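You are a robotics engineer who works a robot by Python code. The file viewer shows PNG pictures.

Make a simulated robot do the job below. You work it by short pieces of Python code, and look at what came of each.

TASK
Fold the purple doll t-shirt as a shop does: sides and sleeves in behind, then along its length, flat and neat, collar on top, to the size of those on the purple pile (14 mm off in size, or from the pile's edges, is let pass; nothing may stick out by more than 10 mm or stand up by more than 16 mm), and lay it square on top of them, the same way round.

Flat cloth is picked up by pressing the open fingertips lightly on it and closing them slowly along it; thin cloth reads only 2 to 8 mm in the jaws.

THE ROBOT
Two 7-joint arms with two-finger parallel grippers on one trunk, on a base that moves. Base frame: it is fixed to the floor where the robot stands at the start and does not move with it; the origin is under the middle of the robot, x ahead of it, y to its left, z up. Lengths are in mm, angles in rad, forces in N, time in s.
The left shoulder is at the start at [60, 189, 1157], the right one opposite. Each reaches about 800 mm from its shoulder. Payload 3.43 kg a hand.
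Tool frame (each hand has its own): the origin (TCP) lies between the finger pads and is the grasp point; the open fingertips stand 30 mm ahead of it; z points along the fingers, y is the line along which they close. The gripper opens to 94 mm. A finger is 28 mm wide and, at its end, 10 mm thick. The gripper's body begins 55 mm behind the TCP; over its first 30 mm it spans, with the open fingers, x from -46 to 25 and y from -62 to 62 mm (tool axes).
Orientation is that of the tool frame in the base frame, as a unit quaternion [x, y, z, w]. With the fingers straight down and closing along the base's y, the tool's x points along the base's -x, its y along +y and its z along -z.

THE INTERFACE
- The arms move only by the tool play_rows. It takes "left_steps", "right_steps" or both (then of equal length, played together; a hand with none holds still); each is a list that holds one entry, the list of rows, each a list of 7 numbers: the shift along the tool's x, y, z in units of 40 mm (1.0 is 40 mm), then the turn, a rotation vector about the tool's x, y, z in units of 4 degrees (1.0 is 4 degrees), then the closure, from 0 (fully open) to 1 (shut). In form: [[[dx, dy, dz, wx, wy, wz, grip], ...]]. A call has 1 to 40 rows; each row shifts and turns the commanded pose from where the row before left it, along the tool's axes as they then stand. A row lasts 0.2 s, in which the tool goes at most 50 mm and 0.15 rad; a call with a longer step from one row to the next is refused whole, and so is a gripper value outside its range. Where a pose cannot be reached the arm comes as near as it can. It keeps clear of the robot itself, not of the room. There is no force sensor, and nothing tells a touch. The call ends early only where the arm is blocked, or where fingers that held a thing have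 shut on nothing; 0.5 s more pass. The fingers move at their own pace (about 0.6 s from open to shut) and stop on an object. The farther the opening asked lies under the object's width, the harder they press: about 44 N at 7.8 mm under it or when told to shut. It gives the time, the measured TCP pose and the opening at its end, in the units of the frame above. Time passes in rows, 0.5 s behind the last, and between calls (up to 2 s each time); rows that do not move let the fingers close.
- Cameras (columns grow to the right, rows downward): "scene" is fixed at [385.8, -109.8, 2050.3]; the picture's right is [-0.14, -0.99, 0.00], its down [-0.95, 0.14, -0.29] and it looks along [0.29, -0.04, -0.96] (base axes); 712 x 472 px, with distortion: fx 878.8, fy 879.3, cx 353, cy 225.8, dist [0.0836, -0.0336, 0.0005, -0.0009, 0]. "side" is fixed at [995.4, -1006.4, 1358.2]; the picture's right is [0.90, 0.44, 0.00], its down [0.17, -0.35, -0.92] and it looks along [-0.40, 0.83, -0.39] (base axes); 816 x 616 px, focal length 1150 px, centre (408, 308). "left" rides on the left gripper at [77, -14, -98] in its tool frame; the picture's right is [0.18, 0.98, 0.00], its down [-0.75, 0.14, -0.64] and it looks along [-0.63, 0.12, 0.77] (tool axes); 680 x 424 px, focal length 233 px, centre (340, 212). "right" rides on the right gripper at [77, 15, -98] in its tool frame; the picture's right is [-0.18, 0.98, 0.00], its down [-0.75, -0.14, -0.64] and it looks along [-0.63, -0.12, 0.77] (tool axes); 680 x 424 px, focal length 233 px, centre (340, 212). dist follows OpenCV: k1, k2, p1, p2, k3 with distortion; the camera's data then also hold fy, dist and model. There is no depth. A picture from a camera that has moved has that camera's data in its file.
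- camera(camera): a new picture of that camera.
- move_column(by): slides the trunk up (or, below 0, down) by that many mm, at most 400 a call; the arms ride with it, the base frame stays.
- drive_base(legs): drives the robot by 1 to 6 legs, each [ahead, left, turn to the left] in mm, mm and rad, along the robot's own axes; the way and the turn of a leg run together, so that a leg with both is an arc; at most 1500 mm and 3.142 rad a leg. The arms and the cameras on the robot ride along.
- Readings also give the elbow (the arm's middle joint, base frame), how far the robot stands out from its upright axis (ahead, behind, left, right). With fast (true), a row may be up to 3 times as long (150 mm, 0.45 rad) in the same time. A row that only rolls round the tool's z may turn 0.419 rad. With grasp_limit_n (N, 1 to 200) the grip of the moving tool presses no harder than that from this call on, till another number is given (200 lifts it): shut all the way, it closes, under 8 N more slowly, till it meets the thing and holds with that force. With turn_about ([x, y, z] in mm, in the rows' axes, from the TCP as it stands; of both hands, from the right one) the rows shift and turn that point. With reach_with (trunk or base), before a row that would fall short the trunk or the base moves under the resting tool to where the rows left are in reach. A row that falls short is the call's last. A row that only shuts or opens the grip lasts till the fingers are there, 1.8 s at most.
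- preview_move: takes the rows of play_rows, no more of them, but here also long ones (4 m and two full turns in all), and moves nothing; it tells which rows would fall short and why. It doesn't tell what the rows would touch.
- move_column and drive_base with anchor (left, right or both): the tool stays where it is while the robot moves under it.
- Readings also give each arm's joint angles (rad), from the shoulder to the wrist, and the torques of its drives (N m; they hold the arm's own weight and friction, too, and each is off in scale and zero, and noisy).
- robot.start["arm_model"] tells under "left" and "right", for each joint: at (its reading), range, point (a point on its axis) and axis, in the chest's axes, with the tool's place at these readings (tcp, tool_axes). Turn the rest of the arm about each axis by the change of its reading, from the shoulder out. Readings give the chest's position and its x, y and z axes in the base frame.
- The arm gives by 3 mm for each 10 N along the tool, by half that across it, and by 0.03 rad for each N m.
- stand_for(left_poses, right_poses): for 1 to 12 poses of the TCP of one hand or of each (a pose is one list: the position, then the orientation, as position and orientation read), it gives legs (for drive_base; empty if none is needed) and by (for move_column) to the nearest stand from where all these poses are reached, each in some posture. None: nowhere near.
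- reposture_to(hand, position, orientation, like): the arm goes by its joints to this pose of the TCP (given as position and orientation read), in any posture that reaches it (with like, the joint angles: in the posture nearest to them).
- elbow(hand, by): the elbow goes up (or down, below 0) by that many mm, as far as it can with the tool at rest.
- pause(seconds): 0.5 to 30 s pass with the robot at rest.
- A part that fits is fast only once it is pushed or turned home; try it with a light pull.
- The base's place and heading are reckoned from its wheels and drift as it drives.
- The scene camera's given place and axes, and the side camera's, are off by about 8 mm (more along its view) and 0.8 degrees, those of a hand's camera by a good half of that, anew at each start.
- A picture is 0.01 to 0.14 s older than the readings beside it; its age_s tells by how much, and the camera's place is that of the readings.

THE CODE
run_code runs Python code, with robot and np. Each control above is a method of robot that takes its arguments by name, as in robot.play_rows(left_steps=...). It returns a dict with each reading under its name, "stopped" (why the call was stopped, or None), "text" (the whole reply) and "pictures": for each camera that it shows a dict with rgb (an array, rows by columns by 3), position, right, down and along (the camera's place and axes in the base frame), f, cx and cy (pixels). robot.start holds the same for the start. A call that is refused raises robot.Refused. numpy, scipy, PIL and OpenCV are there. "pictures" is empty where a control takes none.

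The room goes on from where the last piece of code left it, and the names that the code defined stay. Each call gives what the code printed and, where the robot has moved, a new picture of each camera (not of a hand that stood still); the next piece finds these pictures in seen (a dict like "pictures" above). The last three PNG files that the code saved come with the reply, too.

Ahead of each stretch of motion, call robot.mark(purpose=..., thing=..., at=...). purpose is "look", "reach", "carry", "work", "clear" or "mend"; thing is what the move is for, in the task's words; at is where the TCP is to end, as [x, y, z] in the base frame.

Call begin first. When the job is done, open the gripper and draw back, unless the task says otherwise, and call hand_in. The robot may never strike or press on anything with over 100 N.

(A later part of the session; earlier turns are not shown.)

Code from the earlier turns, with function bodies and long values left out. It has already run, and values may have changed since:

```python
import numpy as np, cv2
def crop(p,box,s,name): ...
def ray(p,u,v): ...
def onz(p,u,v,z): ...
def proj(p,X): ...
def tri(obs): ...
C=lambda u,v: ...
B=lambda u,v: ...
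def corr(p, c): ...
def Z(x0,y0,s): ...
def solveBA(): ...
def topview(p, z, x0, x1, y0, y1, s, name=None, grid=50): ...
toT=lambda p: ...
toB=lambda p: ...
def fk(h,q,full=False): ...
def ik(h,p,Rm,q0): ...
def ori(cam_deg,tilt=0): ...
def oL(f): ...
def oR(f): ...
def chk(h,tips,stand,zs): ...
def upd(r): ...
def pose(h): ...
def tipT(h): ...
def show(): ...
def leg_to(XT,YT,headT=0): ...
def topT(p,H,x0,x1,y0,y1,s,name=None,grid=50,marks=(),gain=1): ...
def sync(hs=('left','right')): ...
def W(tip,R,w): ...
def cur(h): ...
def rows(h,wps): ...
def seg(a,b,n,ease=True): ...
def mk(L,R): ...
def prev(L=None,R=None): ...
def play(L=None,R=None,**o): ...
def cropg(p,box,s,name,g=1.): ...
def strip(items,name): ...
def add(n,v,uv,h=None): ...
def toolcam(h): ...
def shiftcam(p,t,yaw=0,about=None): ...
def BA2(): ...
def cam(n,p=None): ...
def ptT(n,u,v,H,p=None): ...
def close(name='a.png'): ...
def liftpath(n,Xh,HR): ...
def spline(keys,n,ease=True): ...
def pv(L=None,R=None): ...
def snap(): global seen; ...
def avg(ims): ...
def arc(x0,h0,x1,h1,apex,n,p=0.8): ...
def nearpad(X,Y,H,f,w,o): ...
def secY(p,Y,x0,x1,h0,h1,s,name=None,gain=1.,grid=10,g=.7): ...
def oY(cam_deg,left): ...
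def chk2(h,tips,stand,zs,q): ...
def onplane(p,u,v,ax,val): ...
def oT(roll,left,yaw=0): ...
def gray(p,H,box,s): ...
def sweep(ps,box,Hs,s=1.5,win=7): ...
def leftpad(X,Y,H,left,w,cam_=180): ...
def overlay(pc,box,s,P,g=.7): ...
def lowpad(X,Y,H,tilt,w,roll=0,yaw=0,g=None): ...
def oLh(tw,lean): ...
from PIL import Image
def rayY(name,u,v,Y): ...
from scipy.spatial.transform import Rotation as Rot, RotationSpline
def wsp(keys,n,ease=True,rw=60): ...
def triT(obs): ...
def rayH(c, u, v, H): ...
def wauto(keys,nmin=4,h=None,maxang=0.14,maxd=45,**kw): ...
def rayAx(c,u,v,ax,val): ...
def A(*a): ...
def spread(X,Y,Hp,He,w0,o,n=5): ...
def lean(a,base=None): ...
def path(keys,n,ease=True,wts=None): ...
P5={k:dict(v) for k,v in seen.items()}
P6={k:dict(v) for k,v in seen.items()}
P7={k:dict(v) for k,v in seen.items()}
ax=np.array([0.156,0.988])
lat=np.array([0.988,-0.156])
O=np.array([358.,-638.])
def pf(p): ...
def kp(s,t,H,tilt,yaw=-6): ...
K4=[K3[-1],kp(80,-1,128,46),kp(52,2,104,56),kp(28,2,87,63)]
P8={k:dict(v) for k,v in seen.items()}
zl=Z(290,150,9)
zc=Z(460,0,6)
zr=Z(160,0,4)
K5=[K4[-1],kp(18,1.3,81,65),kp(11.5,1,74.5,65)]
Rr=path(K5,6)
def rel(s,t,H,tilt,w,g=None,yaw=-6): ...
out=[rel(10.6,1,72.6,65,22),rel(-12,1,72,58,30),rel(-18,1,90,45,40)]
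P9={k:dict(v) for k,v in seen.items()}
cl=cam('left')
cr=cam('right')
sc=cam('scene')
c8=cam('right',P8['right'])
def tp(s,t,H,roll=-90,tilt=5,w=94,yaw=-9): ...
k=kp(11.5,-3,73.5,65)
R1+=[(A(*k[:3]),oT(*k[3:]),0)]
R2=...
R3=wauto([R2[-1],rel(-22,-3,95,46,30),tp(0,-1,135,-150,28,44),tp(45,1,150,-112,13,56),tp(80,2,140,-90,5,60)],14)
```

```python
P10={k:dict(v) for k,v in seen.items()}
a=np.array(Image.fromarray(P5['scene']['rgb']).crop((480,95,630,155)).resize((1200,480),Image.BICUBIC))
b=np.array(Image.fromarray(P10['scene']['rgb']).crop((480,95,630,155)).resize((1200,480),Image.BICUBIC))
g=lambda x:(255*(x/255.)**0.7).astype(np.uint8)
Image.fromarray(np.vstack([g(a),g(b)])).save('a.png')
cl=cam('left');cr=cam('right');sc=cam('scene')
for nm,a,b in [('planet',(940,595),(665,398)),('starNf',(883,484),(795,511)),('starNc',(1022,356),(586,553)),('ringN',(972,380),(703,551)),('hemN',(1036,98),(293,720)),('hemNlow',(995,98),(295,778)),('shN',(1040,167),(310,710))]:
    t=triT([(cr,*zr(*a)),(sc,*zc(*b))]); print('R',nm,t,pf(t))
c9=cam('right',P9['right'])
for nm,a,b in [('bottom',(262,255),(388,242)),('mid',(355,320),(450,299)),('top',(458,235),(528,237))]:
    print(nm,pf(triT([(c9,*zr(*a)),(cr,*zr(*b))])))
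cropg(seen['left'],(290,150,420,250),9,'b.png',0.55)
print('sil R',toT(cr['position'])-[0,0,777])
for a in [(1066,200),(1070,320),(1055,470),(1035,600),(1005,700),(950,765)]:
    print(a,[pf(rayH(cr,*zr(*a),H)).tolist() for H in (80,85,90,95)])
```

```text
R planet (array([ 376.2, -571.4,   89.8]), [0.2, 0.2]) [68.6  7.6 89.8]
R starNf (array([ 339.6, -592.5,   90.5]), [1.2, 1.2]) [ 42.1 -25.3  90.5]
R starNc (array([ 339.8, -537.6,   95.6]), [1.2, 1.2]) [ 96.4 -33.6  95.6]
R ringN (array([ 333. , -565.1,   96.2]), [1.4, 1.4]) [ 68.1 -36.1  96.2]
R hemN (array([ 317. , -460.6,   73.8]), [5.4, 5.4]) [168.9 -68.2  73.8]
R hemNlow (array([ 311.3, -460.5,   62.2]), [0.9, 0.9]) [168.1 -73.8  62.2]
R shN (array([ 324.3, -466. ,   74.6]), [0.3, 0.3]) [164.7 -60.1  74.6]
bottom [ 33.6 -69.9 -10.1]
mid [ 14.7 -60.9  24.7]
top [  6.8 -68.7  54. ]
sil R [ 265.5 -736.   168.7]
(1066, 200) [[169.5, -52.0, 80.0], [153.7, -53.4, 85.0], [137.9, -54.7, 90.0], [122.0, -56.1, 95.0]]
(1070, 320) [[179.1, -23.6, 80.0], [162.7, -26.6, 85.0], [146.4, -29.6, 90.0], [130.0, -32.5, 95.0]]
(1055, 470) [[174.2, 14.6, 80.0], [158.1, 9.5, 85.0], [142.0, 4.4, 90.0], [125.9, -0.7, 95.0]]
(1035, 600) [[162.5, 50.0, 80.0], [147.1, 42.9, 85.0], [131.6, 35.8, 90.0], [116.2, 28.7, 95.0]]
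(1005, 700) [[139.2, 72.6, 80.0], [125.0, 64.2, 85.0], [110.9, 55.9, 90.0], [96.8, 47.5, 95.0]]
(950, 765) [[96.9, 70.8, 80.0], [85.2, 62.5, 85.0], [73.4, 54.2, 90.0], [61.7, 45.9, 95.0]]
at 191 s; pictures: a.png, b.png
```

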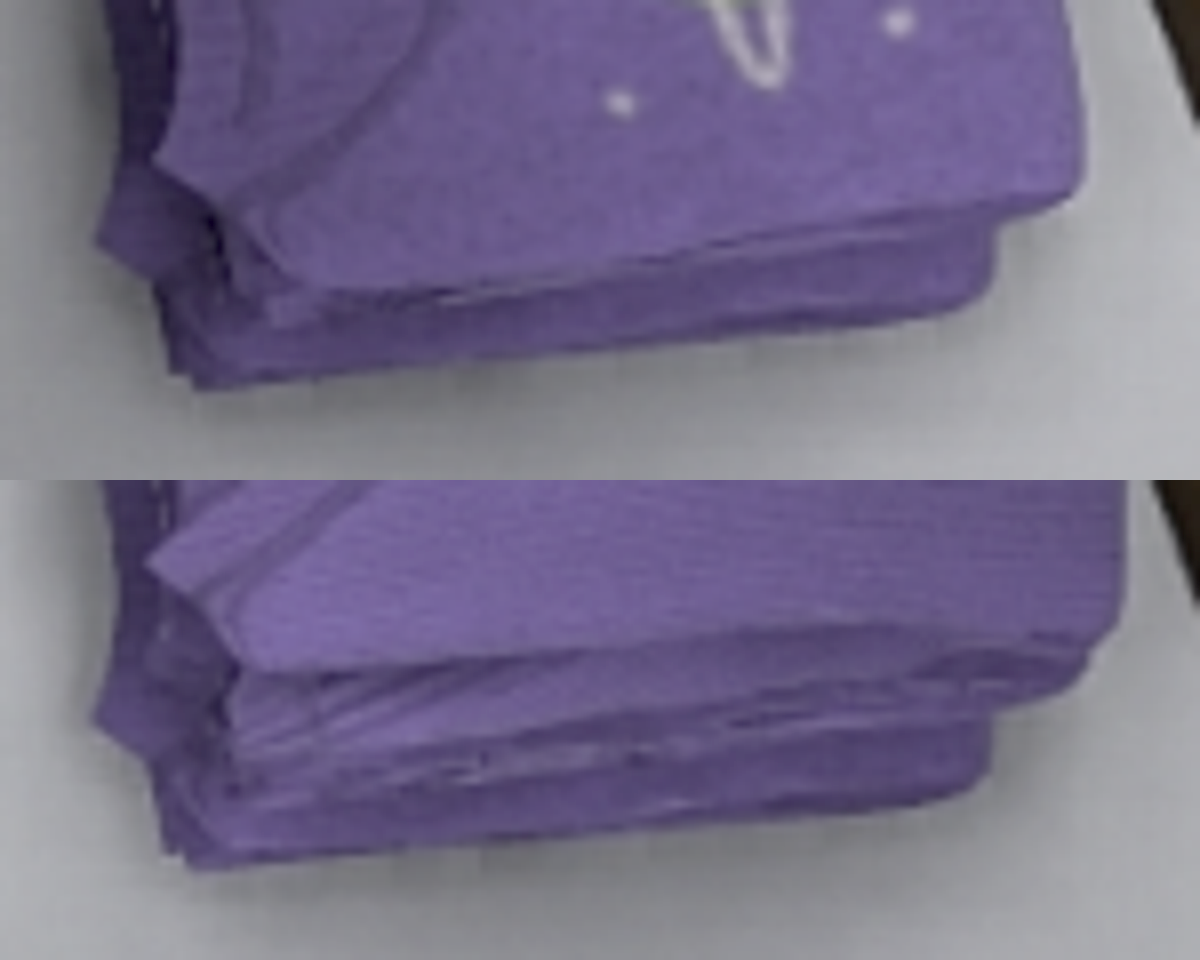

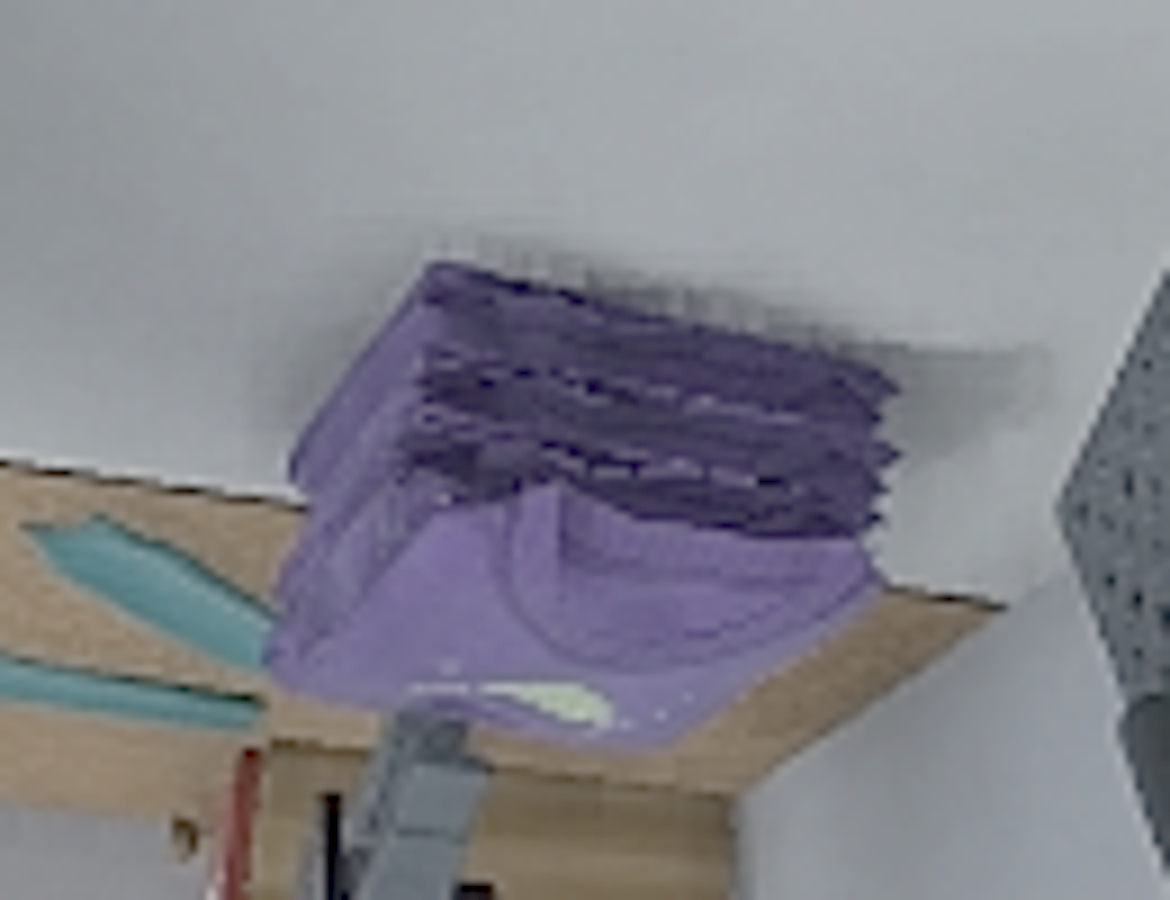

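```python
R3=wauto([cur('right'),rel(-22,-3,97,46,30),tp(0,-1,135,-150,28,44),tp(45,1,150,-112,13,56),tp(78,2,138,-90,5,66)],14)
test=[tp(78,2,80,-90,3,66),tp(120,2,100,-90,3,94),tp(150,2,75,-90,3,94),tp(30,2,100,-90,3,94),tp(20,2,78,-90,3,94)]
if pv(None,R3+test):
    robot.mark(purpose='reach',thing='top of the purple doll t-shirt',at=[float(x) for x in W(*R3[-1])[0]])
    play(None,R3)
snap();show()
P11={k:dict(v) for k,v in seen.items()}
cropg(seen['right'],(180,0,500,280),4,'a.png',0.7)
cropg(seen['scene'],(460,0,680,170),6,'c.png',0.7)
```

```text
right hand would fall short: row 24, 25, 26, 27, 28 (row 24: joint 5 at its end (1 is at the shoulder); short by 9.0 mm and 0.017 rad; another posture of the arm reaches the last pose; with reach_with the robot looks for a place from which the rows are in reach)
left tip [272.9 -79.7 202.9] z [0.002, -0.526, -0.85] x [-0.004, 0.85, -0.526] open 94.1 q [0.6, 0.415, 0.97, 1.328, 0.613, 0.862, -2.676] tq [0.1, -10.38, -7.86, -2.46, 0.24, 0.52, -0.01]
right tip [ 354.6 -644.3   86.2] z [0.087, 0.826, -0.556] x [-0.994, 0.105, -0.0] open 28.3 q [0.681, 1.682, -0.119, 1.107, -2.323, -1.274, 1.979] tq [-1.07, -15.23, -8.08, -2.56, 0.25, -1.02, 0.04]
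base [458.9, -361.3, 0.113] chest [462.4, -360.2, 1271.3] t 190.6
at 191 s; pictures: scene, side, a.png, c.png
```

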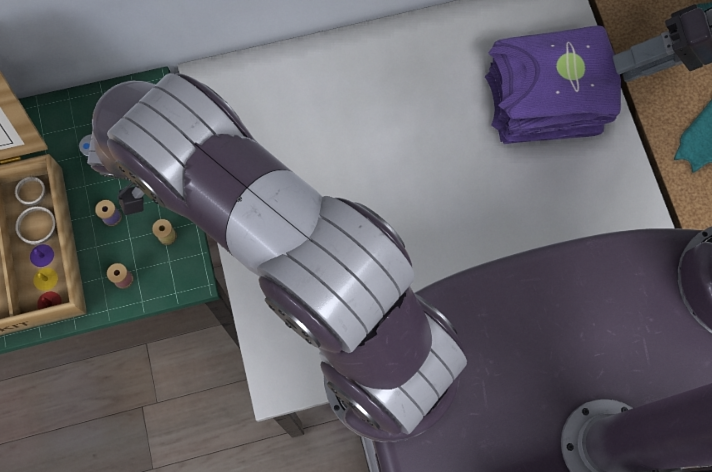

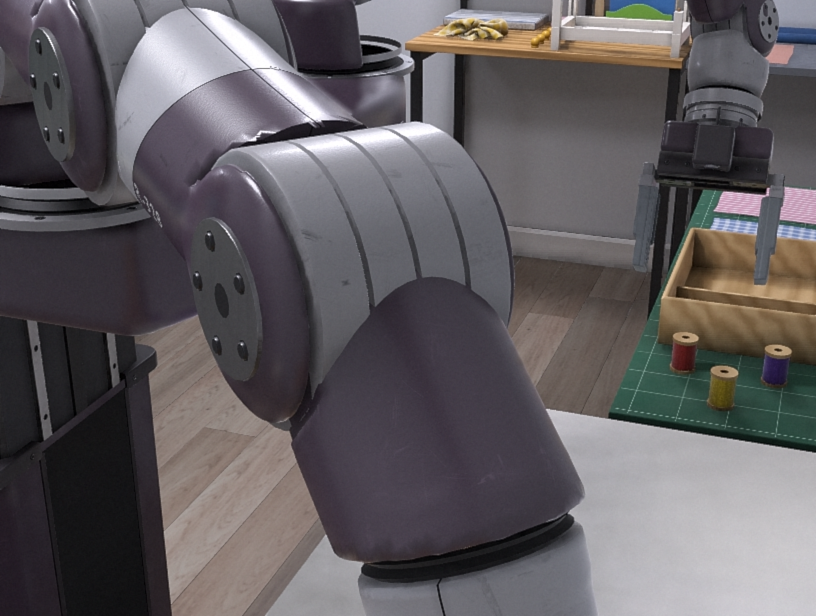

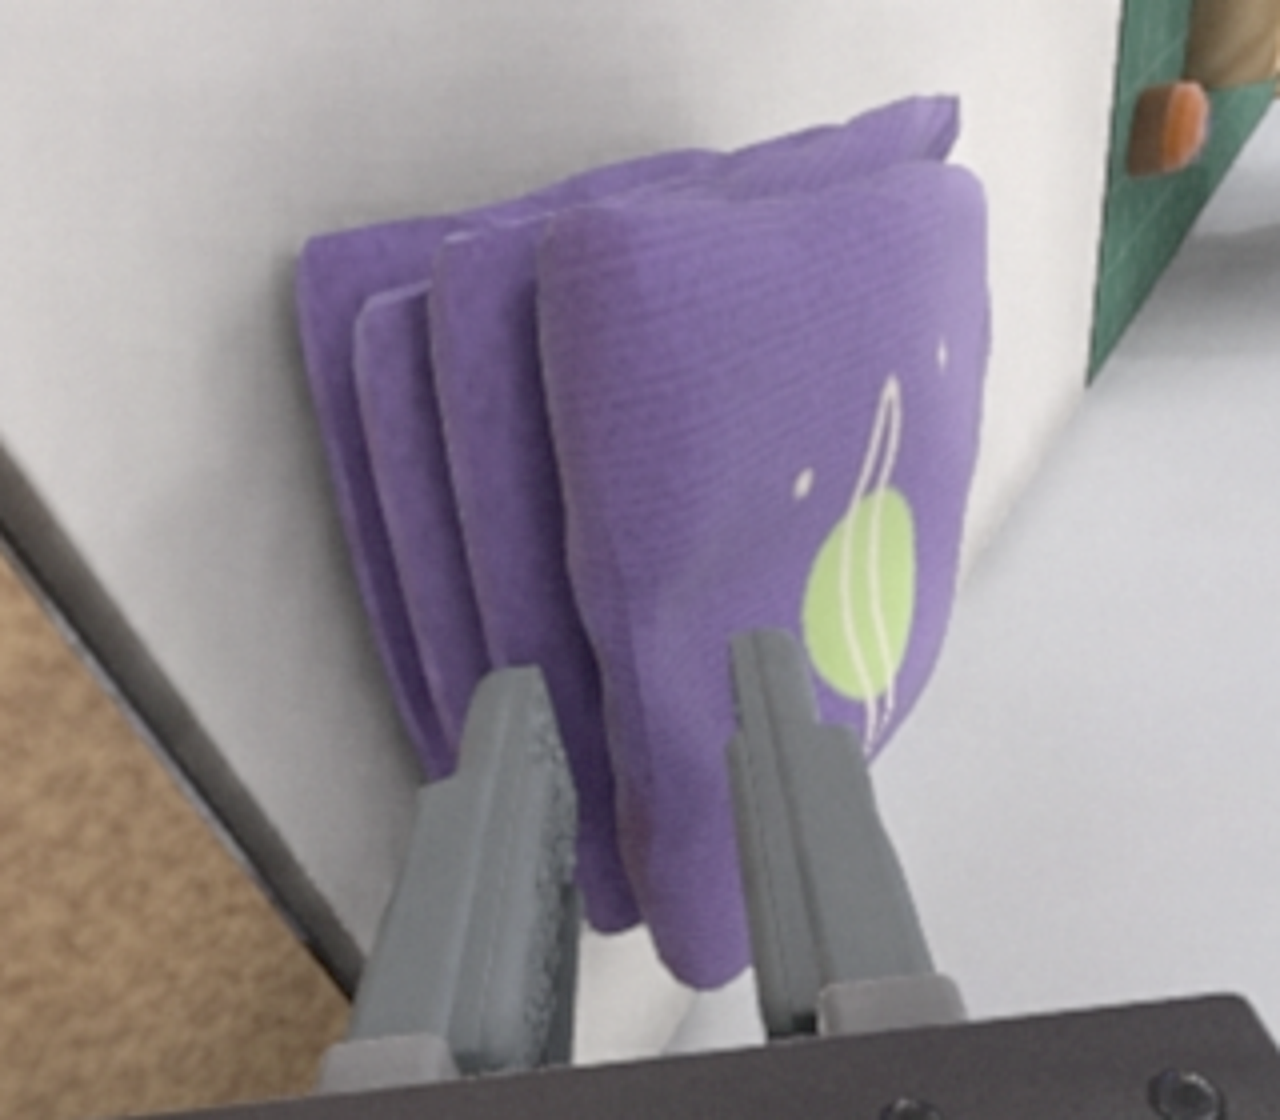

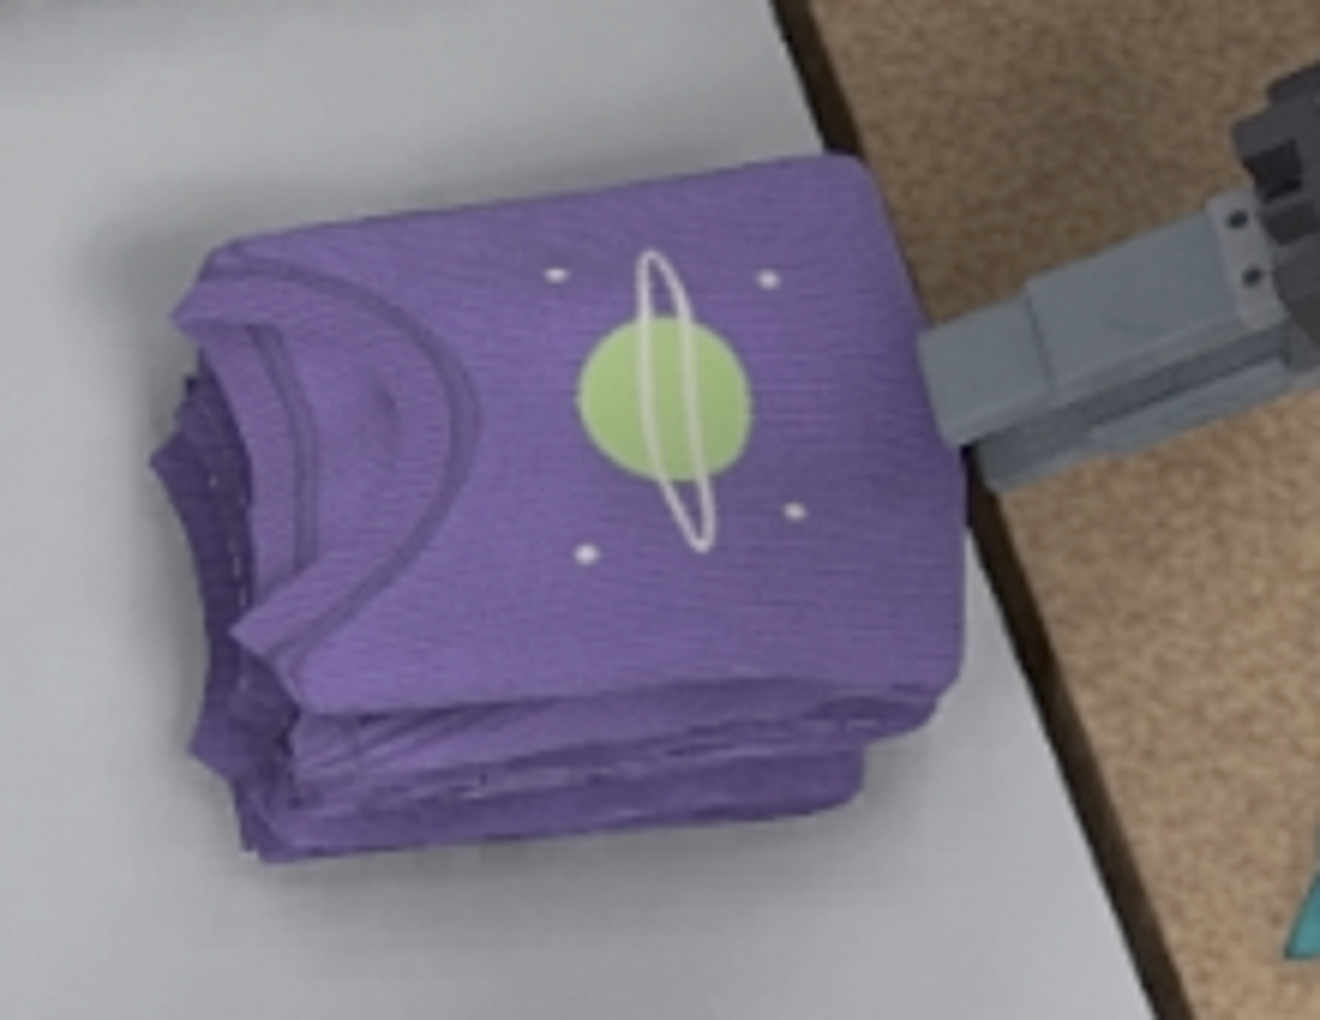

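```python
def lp(s,t,H,w=94,ln=0):
    p=O+s*ax+t*lat+[-1.5,-1.0]
    return (np.r_[p,H],Rot.from_euler('z',-9,degrees=True)*lean(ln),w)
for ln in (0,6,12):
    L=wsp([cur('left'),(A(340,-280,185),lean(20),80),lp(200,0,150,66,10),lp(100,0,125,60,ln)],14)
    test=[lp(100,0,78,60,ln),lp(60,0,100,60,ln),lp(60,0,78,94,ln),lp(20,0,100,60,ln),lp(20,0,76,94,ln),lp(20,15,76,94,ln),lp(150,0,100,94,ln),lp(150,0,68,94,ln)]
    Rr=wsp([cur('right'),rel(-40,-3,100,48,50),rel(-62,-8,118,45,70)],8); Rr+=[Rr[-1]]*(len(L+test)-len(Rr))
    print(ln,pv(L+test,Rr))
print(np.round(robot.start['arm_model']['left']['range'],2))
```

```text
left hand would fall short: row 16, 17, 18, 19, 20, 21 (row 16: joint 6 at its end (1 is at the shoulder); short by 27.0 mm and 0.0 rad; another posture of the arm reaches the last pose; with reach_with the robot looks for a place from which the rows are in reach)
0 False
left hand would fall short: row 18, 19, 20, 21 (row 18: joint 6 at its end (1 is at the shoulder); short by 35.0 mm and 0.0 rad; another posture of the arm reaches the last pose; with reach_with the robot looks for a place from which the rows are in reach)
6 False
left hand would fall short: row 19, 20 (row 19: joint 6 at its end (1 is at the shoulder); short by 13.0 mm and 0.0 rad; another posture of the arm reaches the last pose; with reach_with the robot looks for a place from which the rows are in reach)
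12 False
[[-2.2  2.2]
 [-0.3  2.7]
 [-0.5  1.7]
 [ 0.   2.6]
 [-2.9  2.9]
 [-2.   1. ]
 [-3.   3. ]]
at 191 s; pictures: scene, side
```

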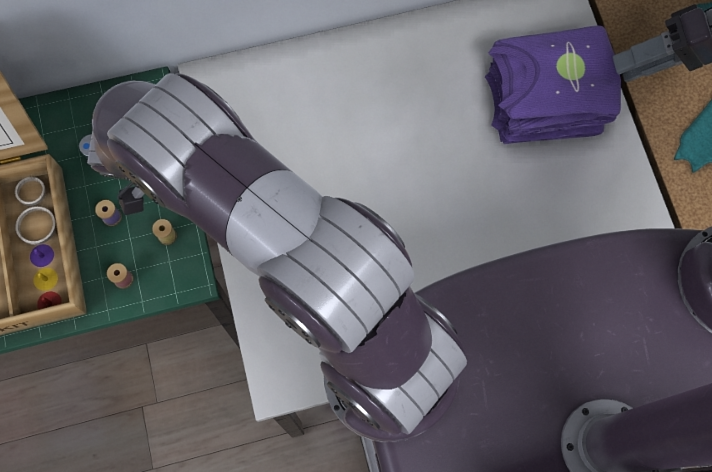

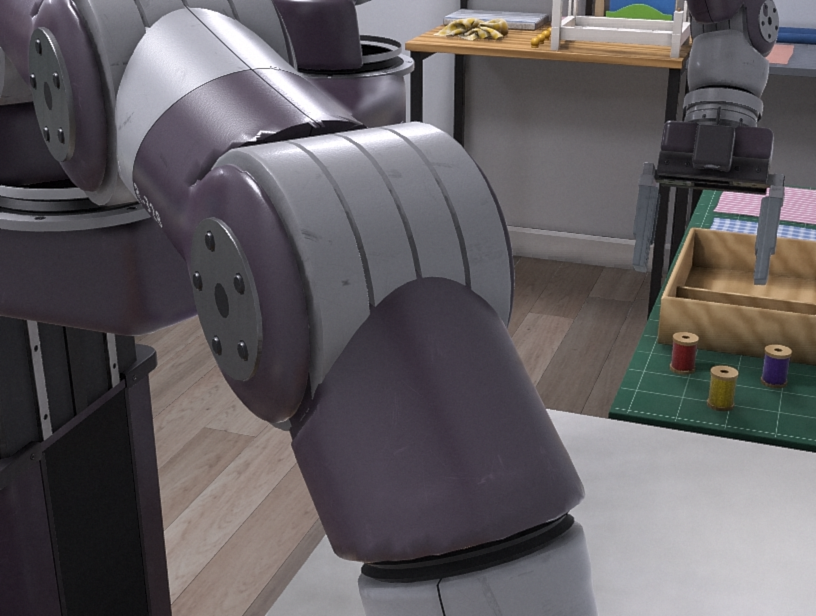

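```python
def tq(s,t,H,roll=-270,left=0,fwd=0,w=94,yaw=-9):
    p=O+s*ax+t*lat+[2.5,-0.5]
    return (np.r_[p,H],Rot.from_euler('z',yaw,degrees=True)*Rot.from_euler('y',-fwd,degrees=True)*oT(roll,left,0),w)
print(np.round(tq(0,0,0,-270,0,20)[1].as_matrix(),2))
for fw in (24,30,36):
    R3=wauto([cur('right'),rel(-22,-3,97,46,30),tq(0,4,138,-200,27,fw*0.62,40),tq(45,10,155,-230,7,fw,50),tq(85,5,148,-258,0,fw*0.5,54),tq(100,3,128,-270,0,0,56)],14)
    test=[tq(100,2,80,w=56),tq(130,2,100),tq(150,2,72),tq(100,2,110),tq(60,2,100),tq(20,2,78),tq(20,14,78),tq(20,-12,78)]
    print(fw,len(R3),pv(None,R3+test))
```

```text
[[ 0.2  0.9  0.3]
 [ 1.  -0.1 -0.1]
 [-0.   0.3 -0.9]]
right hand would fall short: row 21, 22, 23, 24, 25, 26, 27, 28, 29, 30, 31 (row 21: joint 5 at its end (1 is at the shoulder); short by 5.0 mm and 0.052 rad; another posture of the arm reaches the last pose; with reach_with the robot looks for a place from which the rows are in reach)
24 23 False
right hand would fall short: row 22, 23, 24, 25, 26, 27, 28, 29, 30, 31 (row 22: joint 5 at its end (1 is at the shoulder); short by 7.0 mm and 0.087 rad; another posture of the arm reaches the last pose; with reach_with the robot looks for a place from which the rows are in reach)
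30 23 False
right hand would fall short: row 23, 24, 25, 26, 27, 28, 29, 30, 31, 32 (row 23: joint 5 at its end (1 is at the shoulder); short by 5.0 mm and 0.07 rad; another posture of the arm reaches the last pose; with reach_with the robot looks for a place from which the rows are in reach)
36 24 False
at 191 s; pictures: scene, side
```

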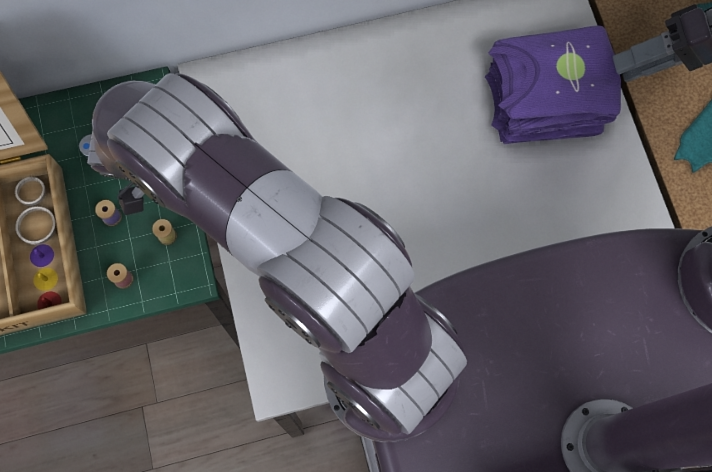

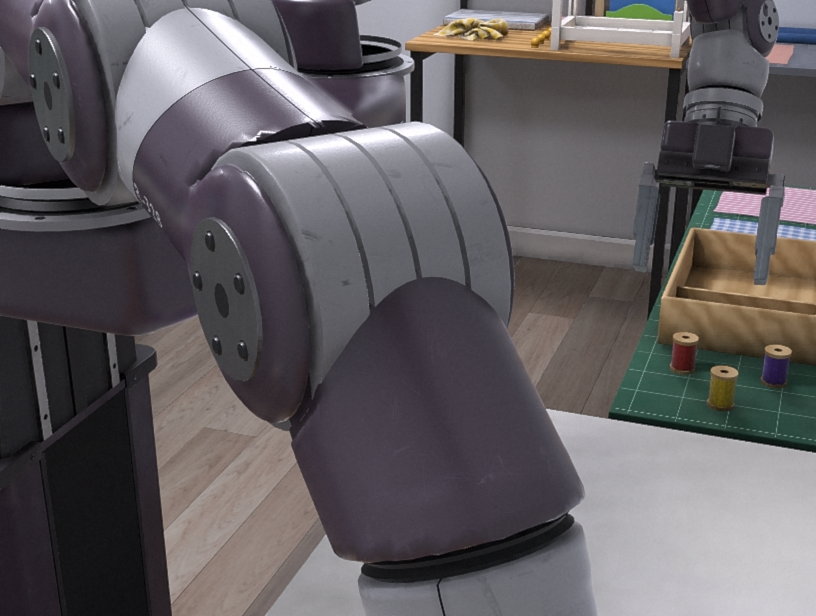

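```python
for lf in (8,11,14,17):
    R3=wauto([cur('right'),rel(-22,-3,97,46,30),tq(0,-1,132,-155,32,0,42),tq(45,1,145,-118,lf+8,0,52),tq(88,2,132,-90,lf,0,56)],14)
    test=[tq(s,t,H,-90,lf) for s,t,H in [(95,2,105),(100,2,78),(130,2,100),(150,2,72),(100,2,110),(60,2,100),(60,2,78),(20,2,100),(20,2,78),(20,14,78),(20,-12,78)]]
    print(lf,len(R3),pv(None,R3+test))
```

```text
every row is in reach
8 22 True
every row is in reach
11 22 True
every row is in reach
14 22 True
every row is in reach
17 22 True
at 191 s; pictures: scene, side
```

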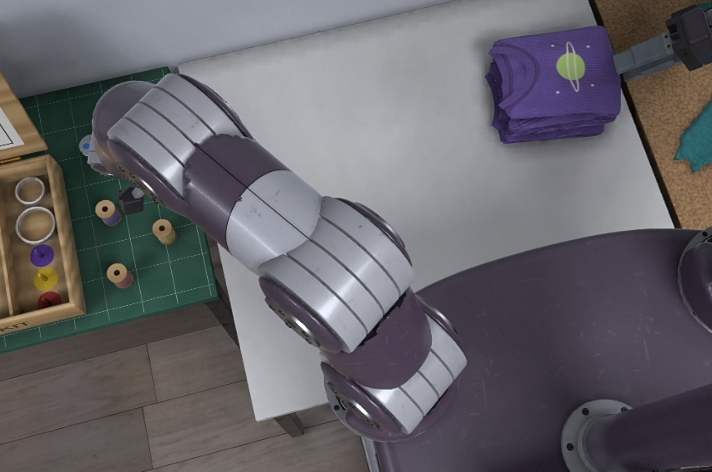

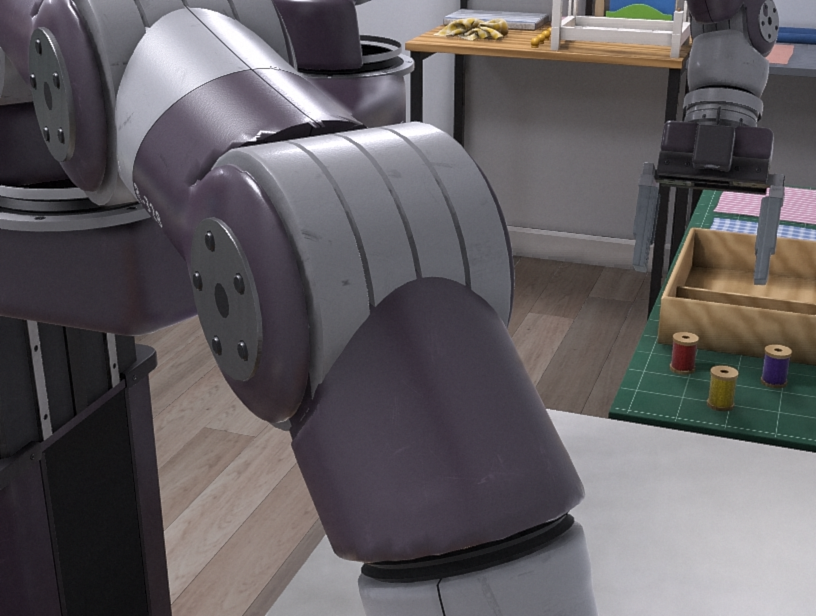

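```python
lf=10
R3=wauto([cur('right'),rel(-22,-3,97,46,30),tq(0,-1,132,-155,32,0,42),tq(45,1,145,-118,lf+8,0,52),tq(84,2,134,-90,lf,0,62)],14)
if pv(None,R3):
    robot.mark(purpose='reach',thing='top of the purple doll t-shirt',at=[float(x) for x in W(*R3[-1])[0]])
    play(None,R3)
snap();show()
P11={k:dict(v) for k,v in seen.items()}
cropg(seen['right'],(180,0,500,280),4,'a.png',0.7)
cropg(seen['scene'],(460,0,680,170),6,'c.png',0.7)
```

```text
every row is in reach
right meas-cmd [-1.7  1.3  1.9] ang [ 0.1 -0.   0. ]
left tip [273.  -78.9 202.6] z [0.002, -0.526, -0.85] x [-0.004, 0.85, -0.526] open 94.1 q [0.6, 0.414, 0.97, 1.328, 0.613, 0.862, -2.676] tq [0.11, -10.39, -7.76, -2.38, 0.24, 0.51, -0.02]
right tip [ 373.9 -554.4  135.9] z [0.028, 0.174, -0.984] x [-0.153, -0.972, -0.176] open 63.0 q [0.134, 1.03, 0.066, 1.758, -2.562, -0.332, 1.042] tq [-0.6, -14.54, -7.67, -1.71, 0.06, -0.12, 0.01]
base [458.9, -361.3, 0.113] chest [462.4, -359.3, 1271.4] t 196.1
at 196 s; pictures: scene, right, side, a.png, c.png
```

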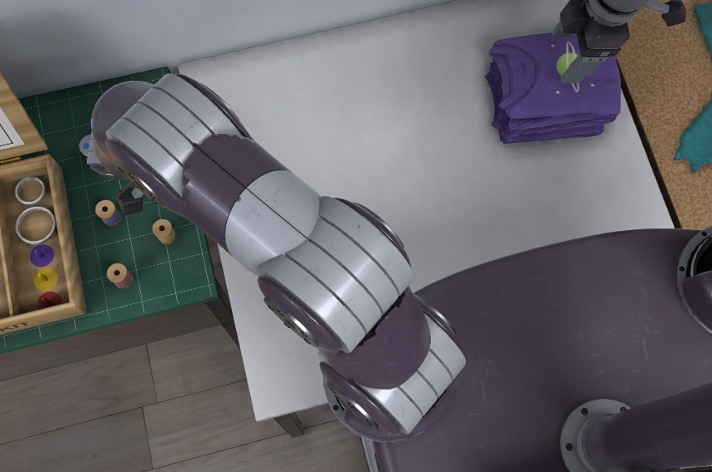

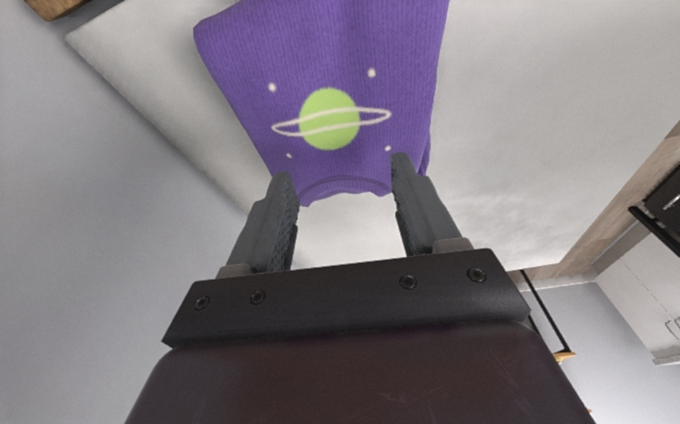

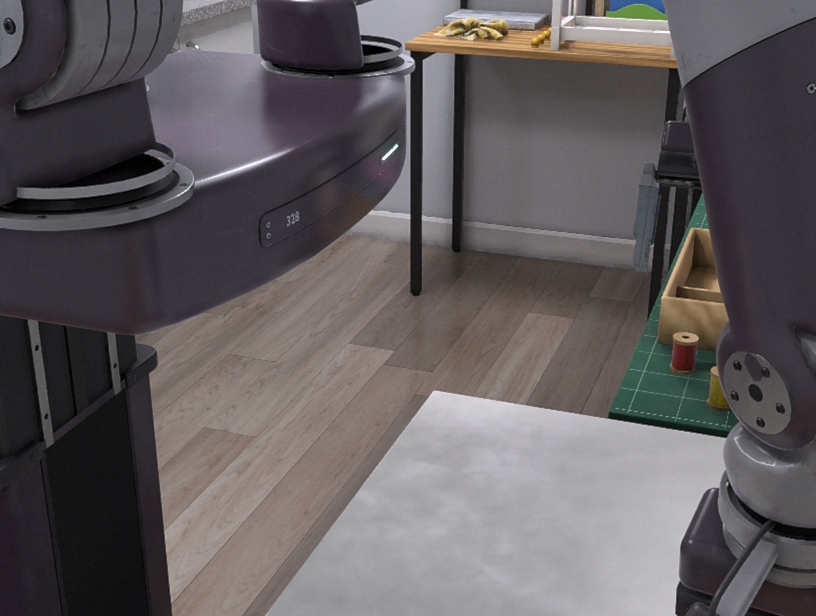

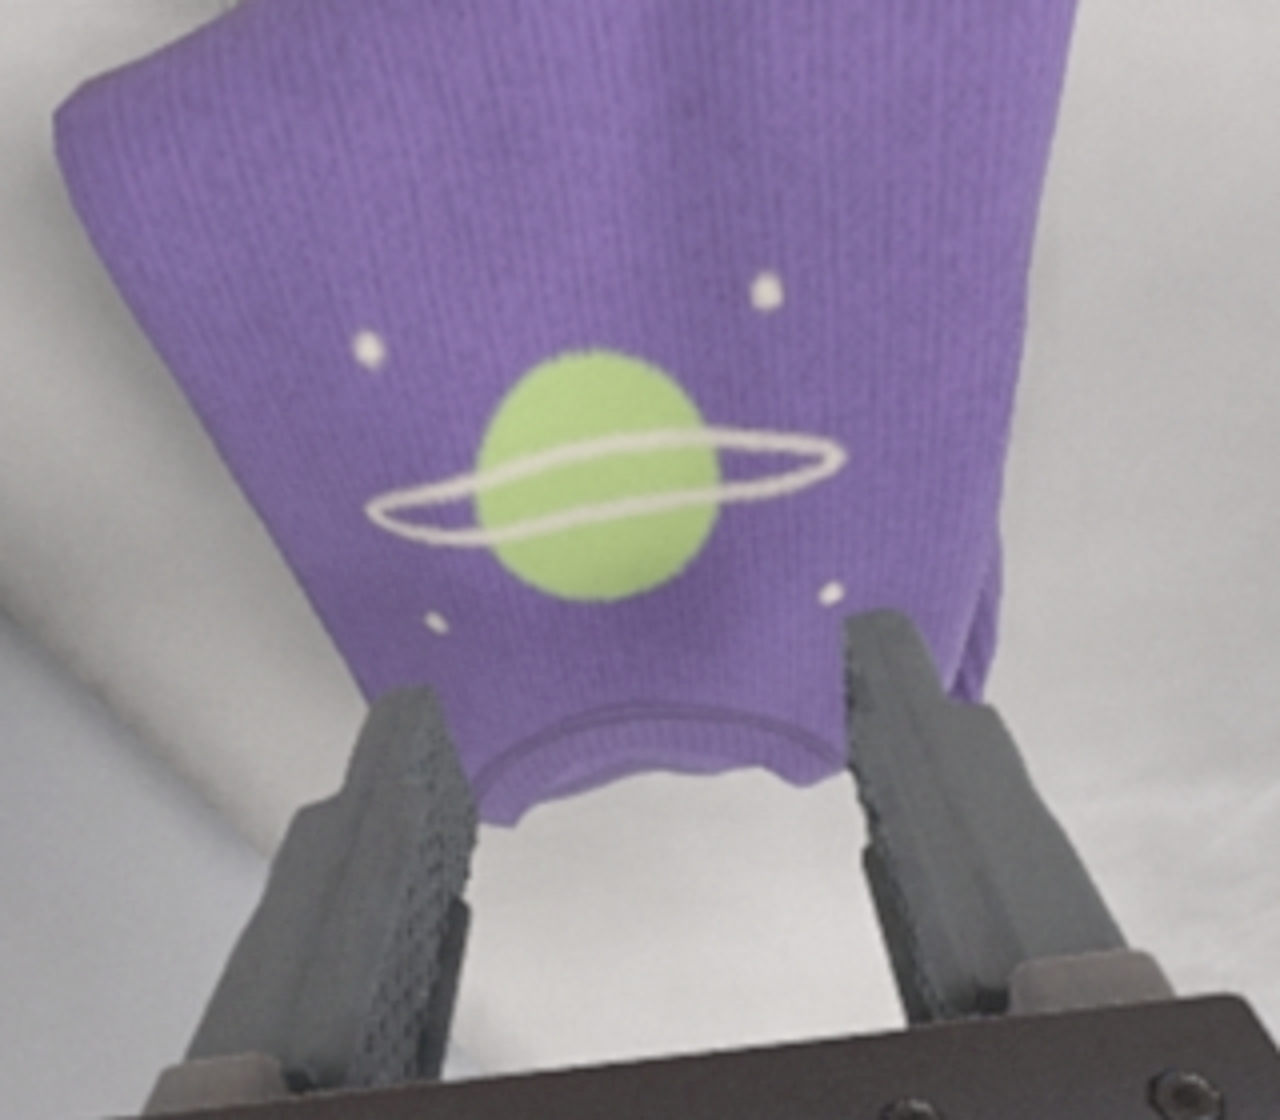

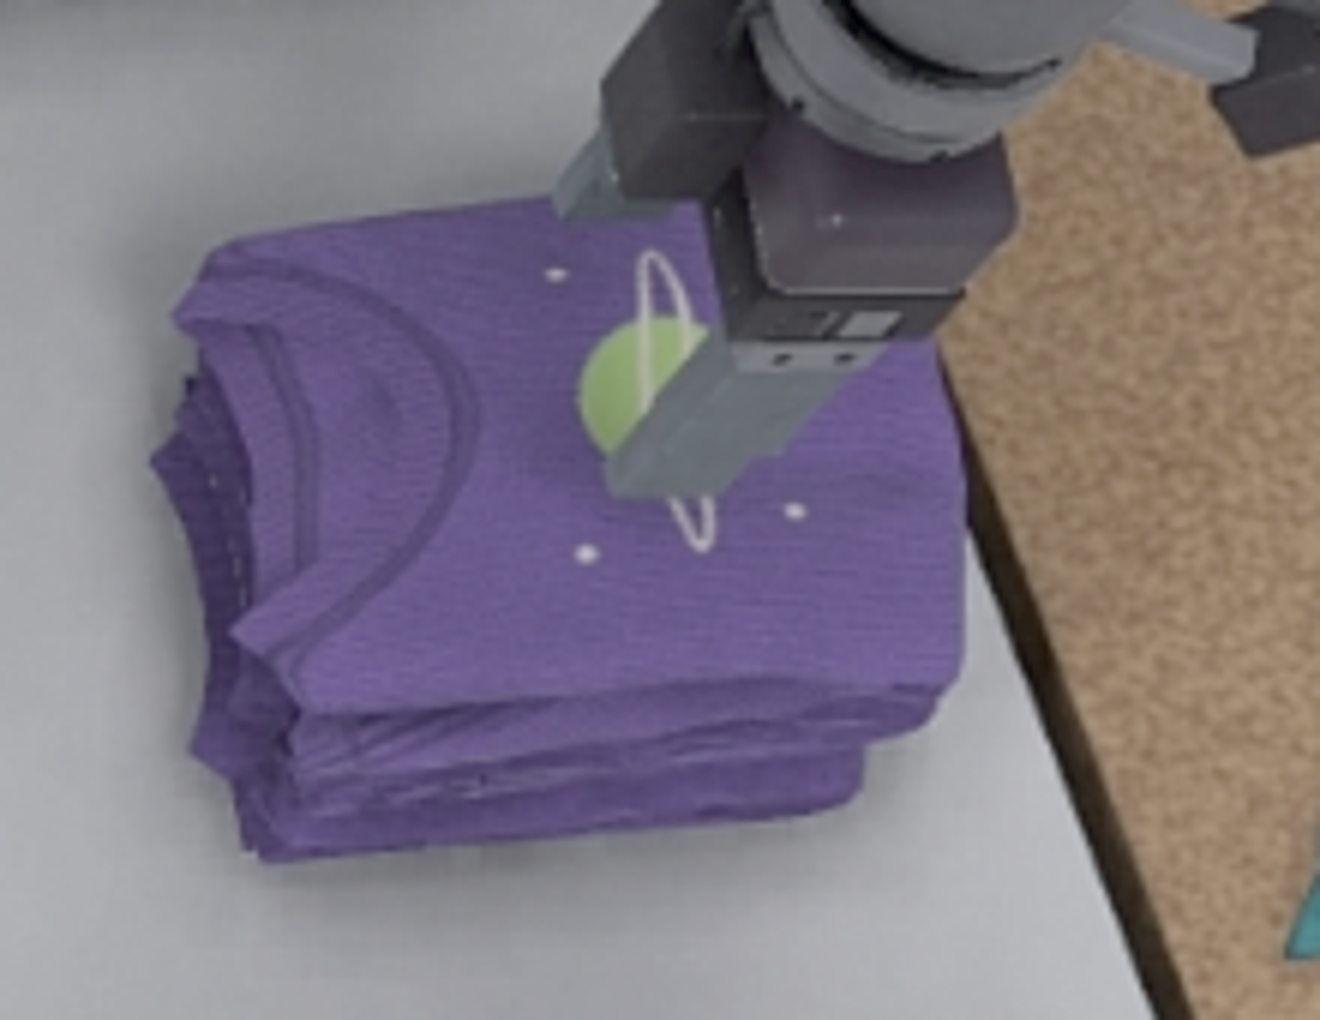

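```python
import cv2
def blob(p,u,v,r=5):
    im=p['rgb'].astype(float); g=im[...,1]; u0,v0=int(round(u)),int(round(v))
    w=g[v0-r:v0+r+1,u0-r:u0+r+1]; w=np.clip(w-np.median(w)-0.3*(w.max()-np.median(w)),0,None)
    yy,xx=np.mgrid[-r:r+1,-r:r+1]; return u0+(w*xx).sum()/w.sum(), v0+(w*yy).sum()/w.sum()
z11=Z(180,0,4); z10=Z(160,0,4); zc=Z(460,0,6)
c11=cam('right',P11['right']); c10=cam('right',P10['right']); sc=cam('scene',P10['scene'])
F={'Nf':((766,291),(883,484),(795,511)),'Nc':((831,593),(1022,356),(586,553)),'Ff':((369,350),None,(768,279)),'Fc':((436,622),None,(555,274))}
for k,(a,b,c) in F.items():
    A1=blob(P11['right'],*z11(*a),6); C=blob(P10['scene'],*zc(*c),3)
    print(k,'R11+sc',pf(triT([(c11,*A1),(sc,*C)])), 'R11+R10',None if b is None else pf(triT([(c11,*A1),(c10,*blob(P10['right'],*z10(*b),4))])))
for k,a,c in [('planet',(597,480),(665,398)),('ringN',(842,457),(703,549)),('ringF',(370,511),(650,254)),('neck',(650,708),(470,410)),('tipF',(515,826),(172,318)),('tipN',(805,786),(232,633)),('foldF',(58,115),(855,160))]:
    t=triT([(c11,*z11(*a)),(sc,*zc(*c))]); print(k,pf(t),t[1])
c7=cam('right',P7['right']); c6=cam('right',P6['right']); z7=Z(120,0,3); z6c=Z(420,0,6); s6=cam('scene',P6['scene'])
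for k,a,b,c in [('Nf',(188,431),None,(1034,586)),('Nc',(382,326),(99,387),(824,647)),('Ff',(301,634),(63,620),(993,363)),('Fc',(463,571),(218,586),(786,371))]:
    A1=blob(P7['right'],*z7(*a),6); C=blob(P6['scene'],*z6c(*c),3)
    print('pile',k,pf(triT([(c7,*A1),(s6,*C)])),None if b is None else pf(triT([(c6,*blob(P6['right'],*z7(*b),5)),(s6,*C)])))
print('outline from R11')
for a in [(58,115),(235,2),(150,330),(260,515),(365,695),(1078,2),(1030,280),(998,500),(1002,600),(985,690),(950,690)]:
    print(a,[pf(rayH(c11,*z11(*a),H)).tolist() for H in (65,75,85)])
print(pf(toT(c11['position'])-[0,0,777]))
```

```text
Nf R11+sc [ 42.5 -25.8  89.6] R11+R10 [ 41.8 -24.9  91.4]
Nc R11+sc [ 96.6 -34.1  94.7] R11+R10 [ 95.6 -33.2  96.4]
Ff R11+sc [38.3 37.2 90.9] R11+R10 None
Fc R11+sc [90.3 44.4 90.7] R11+R10 None
planet [68.3  7.3 89.1] [0.4, 0.4]
ringN [ 68.4 -36.3  95.6] [0.5, 0.5]
ringF [65.6 48.4 89.1] [0.8, 0.8]
neck [118.4   6.2  95.1] [0.3, 0.3]
tipF [181.2  55.3  64.9] [0.5, 0.5]
tipN [179.6 -31.5  66.1] [2.5, 2.5]
foldF [ 4.9 75.4 74.2] [0.6, 0.6]
pile Nf [ 34.3 -29.9  54.9] None
pile Nc [ 88.8 -40.6  54.3] [ 86.5 -39.5  50.8]
pile Ff [34.1 31.5 58.9] [35.2 29.8 61.5]
pile Fc [86.4 35.7 57. ] [88.1 32.6 62.6]
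outline from R11
(58, 115) [[5.9, 79.1, 65.0], [4.7, 74.3, 75.0], [3.5, 69.5, 85.0]]
(235, 2) [[-1.4, 45.8, 65.0], [-2.2, 42.8, 75.0], [-2.9, 39.8, 85.0]]
(150, 330) [[37.0, 82.9, 65.0], [34.1, 77.9, 75.0], [31.3, 72.8, 85.0]]
(260, 515) [[74.6, 81.0, 65.0], [69.7, 76.0, 75.0], [64.7, 71.1, 85.0]]
(365, 695) [[125.3, 78.9, 65.0], [117.7, 74.1, 75.0], [110.0, 69.2, 85.0]]
(1078, 2) [[20.9, -76.9, 65.0], [18.9, -73.3, 75.0], [16.9, -69.6, 85.0]]
(1030, 280) [[58.7, -75.1, 65.0], [54.6, -71.6, 75.0], [50.6, -68.0, 85.0]]
(998, 500) [[101.9, -74.3, 65.0], [95.5, -70.8, 75.0], [89.2, -67.3, 85.0]]
(1002, 600) [[128.6, -78.2, 65.0], [120.8, -74.5, 75.0], [112.9, -70.8, 85.0]]
(985, 690) [[156.4, -77.2, 65.0], [147.1, -73.5, 75.0], [137.7, -69.9, 85.0]]
(950, 690) [[154.5, -68.1, 65.0], [145.3, -65.0, 75.0], [136.0, -61.8, 85.0]]
[-15.8  -9.9 249.3]
at 196 s; pictures: none, as the robot has not moved
```

```python
def T_(s,t,H,w): return tq(s,t,H,-90,10,0,w)
def stroke(s,t,Hp,He,w0,w1,n=4):
    r=[T_(s,t,Hp+0.3,w0)]
    for i in range(1,n+1): r.append(T_(s,t,Hp,w0+(w1-w0)*i/n))
    return r+[T_(s,t,(Hp+He)/2,w1),T_(s,t,He,w1)]
Rr=wsp([cur('right'),T_(98,2,108,36),T_(101,2,82,28)],6)
Rr+=stroke(101,2,76,72,28,90,6)
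Rr+=wsp([Rr[-1],T_(100,2,98,90),T_(88,2,116,90),T_(76,2,118,90)],6)
if pv(None,Rr):
    robot.mark(purpose='work',thing='press the purple doll t-shirt flat',at=[float(x) for x in W(*Rr[-7])[0]])
    play(None,Rr)
snap();show()
P12={k:dict(v) for k,v in seen.items()}
cropg(seen['right'],(160,0,500,280),4,'a.png',0.7)
cropg(seen['scene'],(460,0,680,170),6,'c.png',0.7)
```

```text
every row is in reach
right meas-cmd [-1.8  1.1  1.7] ang [-0.  -0.2  0.1]
left tip [273.  -78.9 202.6] z [0.002, -0.526, -0.85] x [-0.004, 0.85, -0.526] open 94.1 q [0.6, 0.414, 0.97, 1.328, 0.613, 0.862, -2.676] tq [0.17, -10.46, -7.56, -2.4, 0.3, 0.52, -0.03]
right tip [ 372.6 -562.6  119.7] z [0.03, 0.171, -0.985] x [-0.152, -0.973, -0.173] open 89.6 q [0.154, 1.065, 0.089, 1.726, -2.531, -0.309, 0.988] tq [-0.56, -13.84, -7.94, -1.98, -0.03, -0.14, 0.06]
base [458.9, -361.3, 0.113] chest [462.4, -359.2, 1271.4] t 201.1
at 201 s; pictures: scene, right, side, a.png, c.png
```

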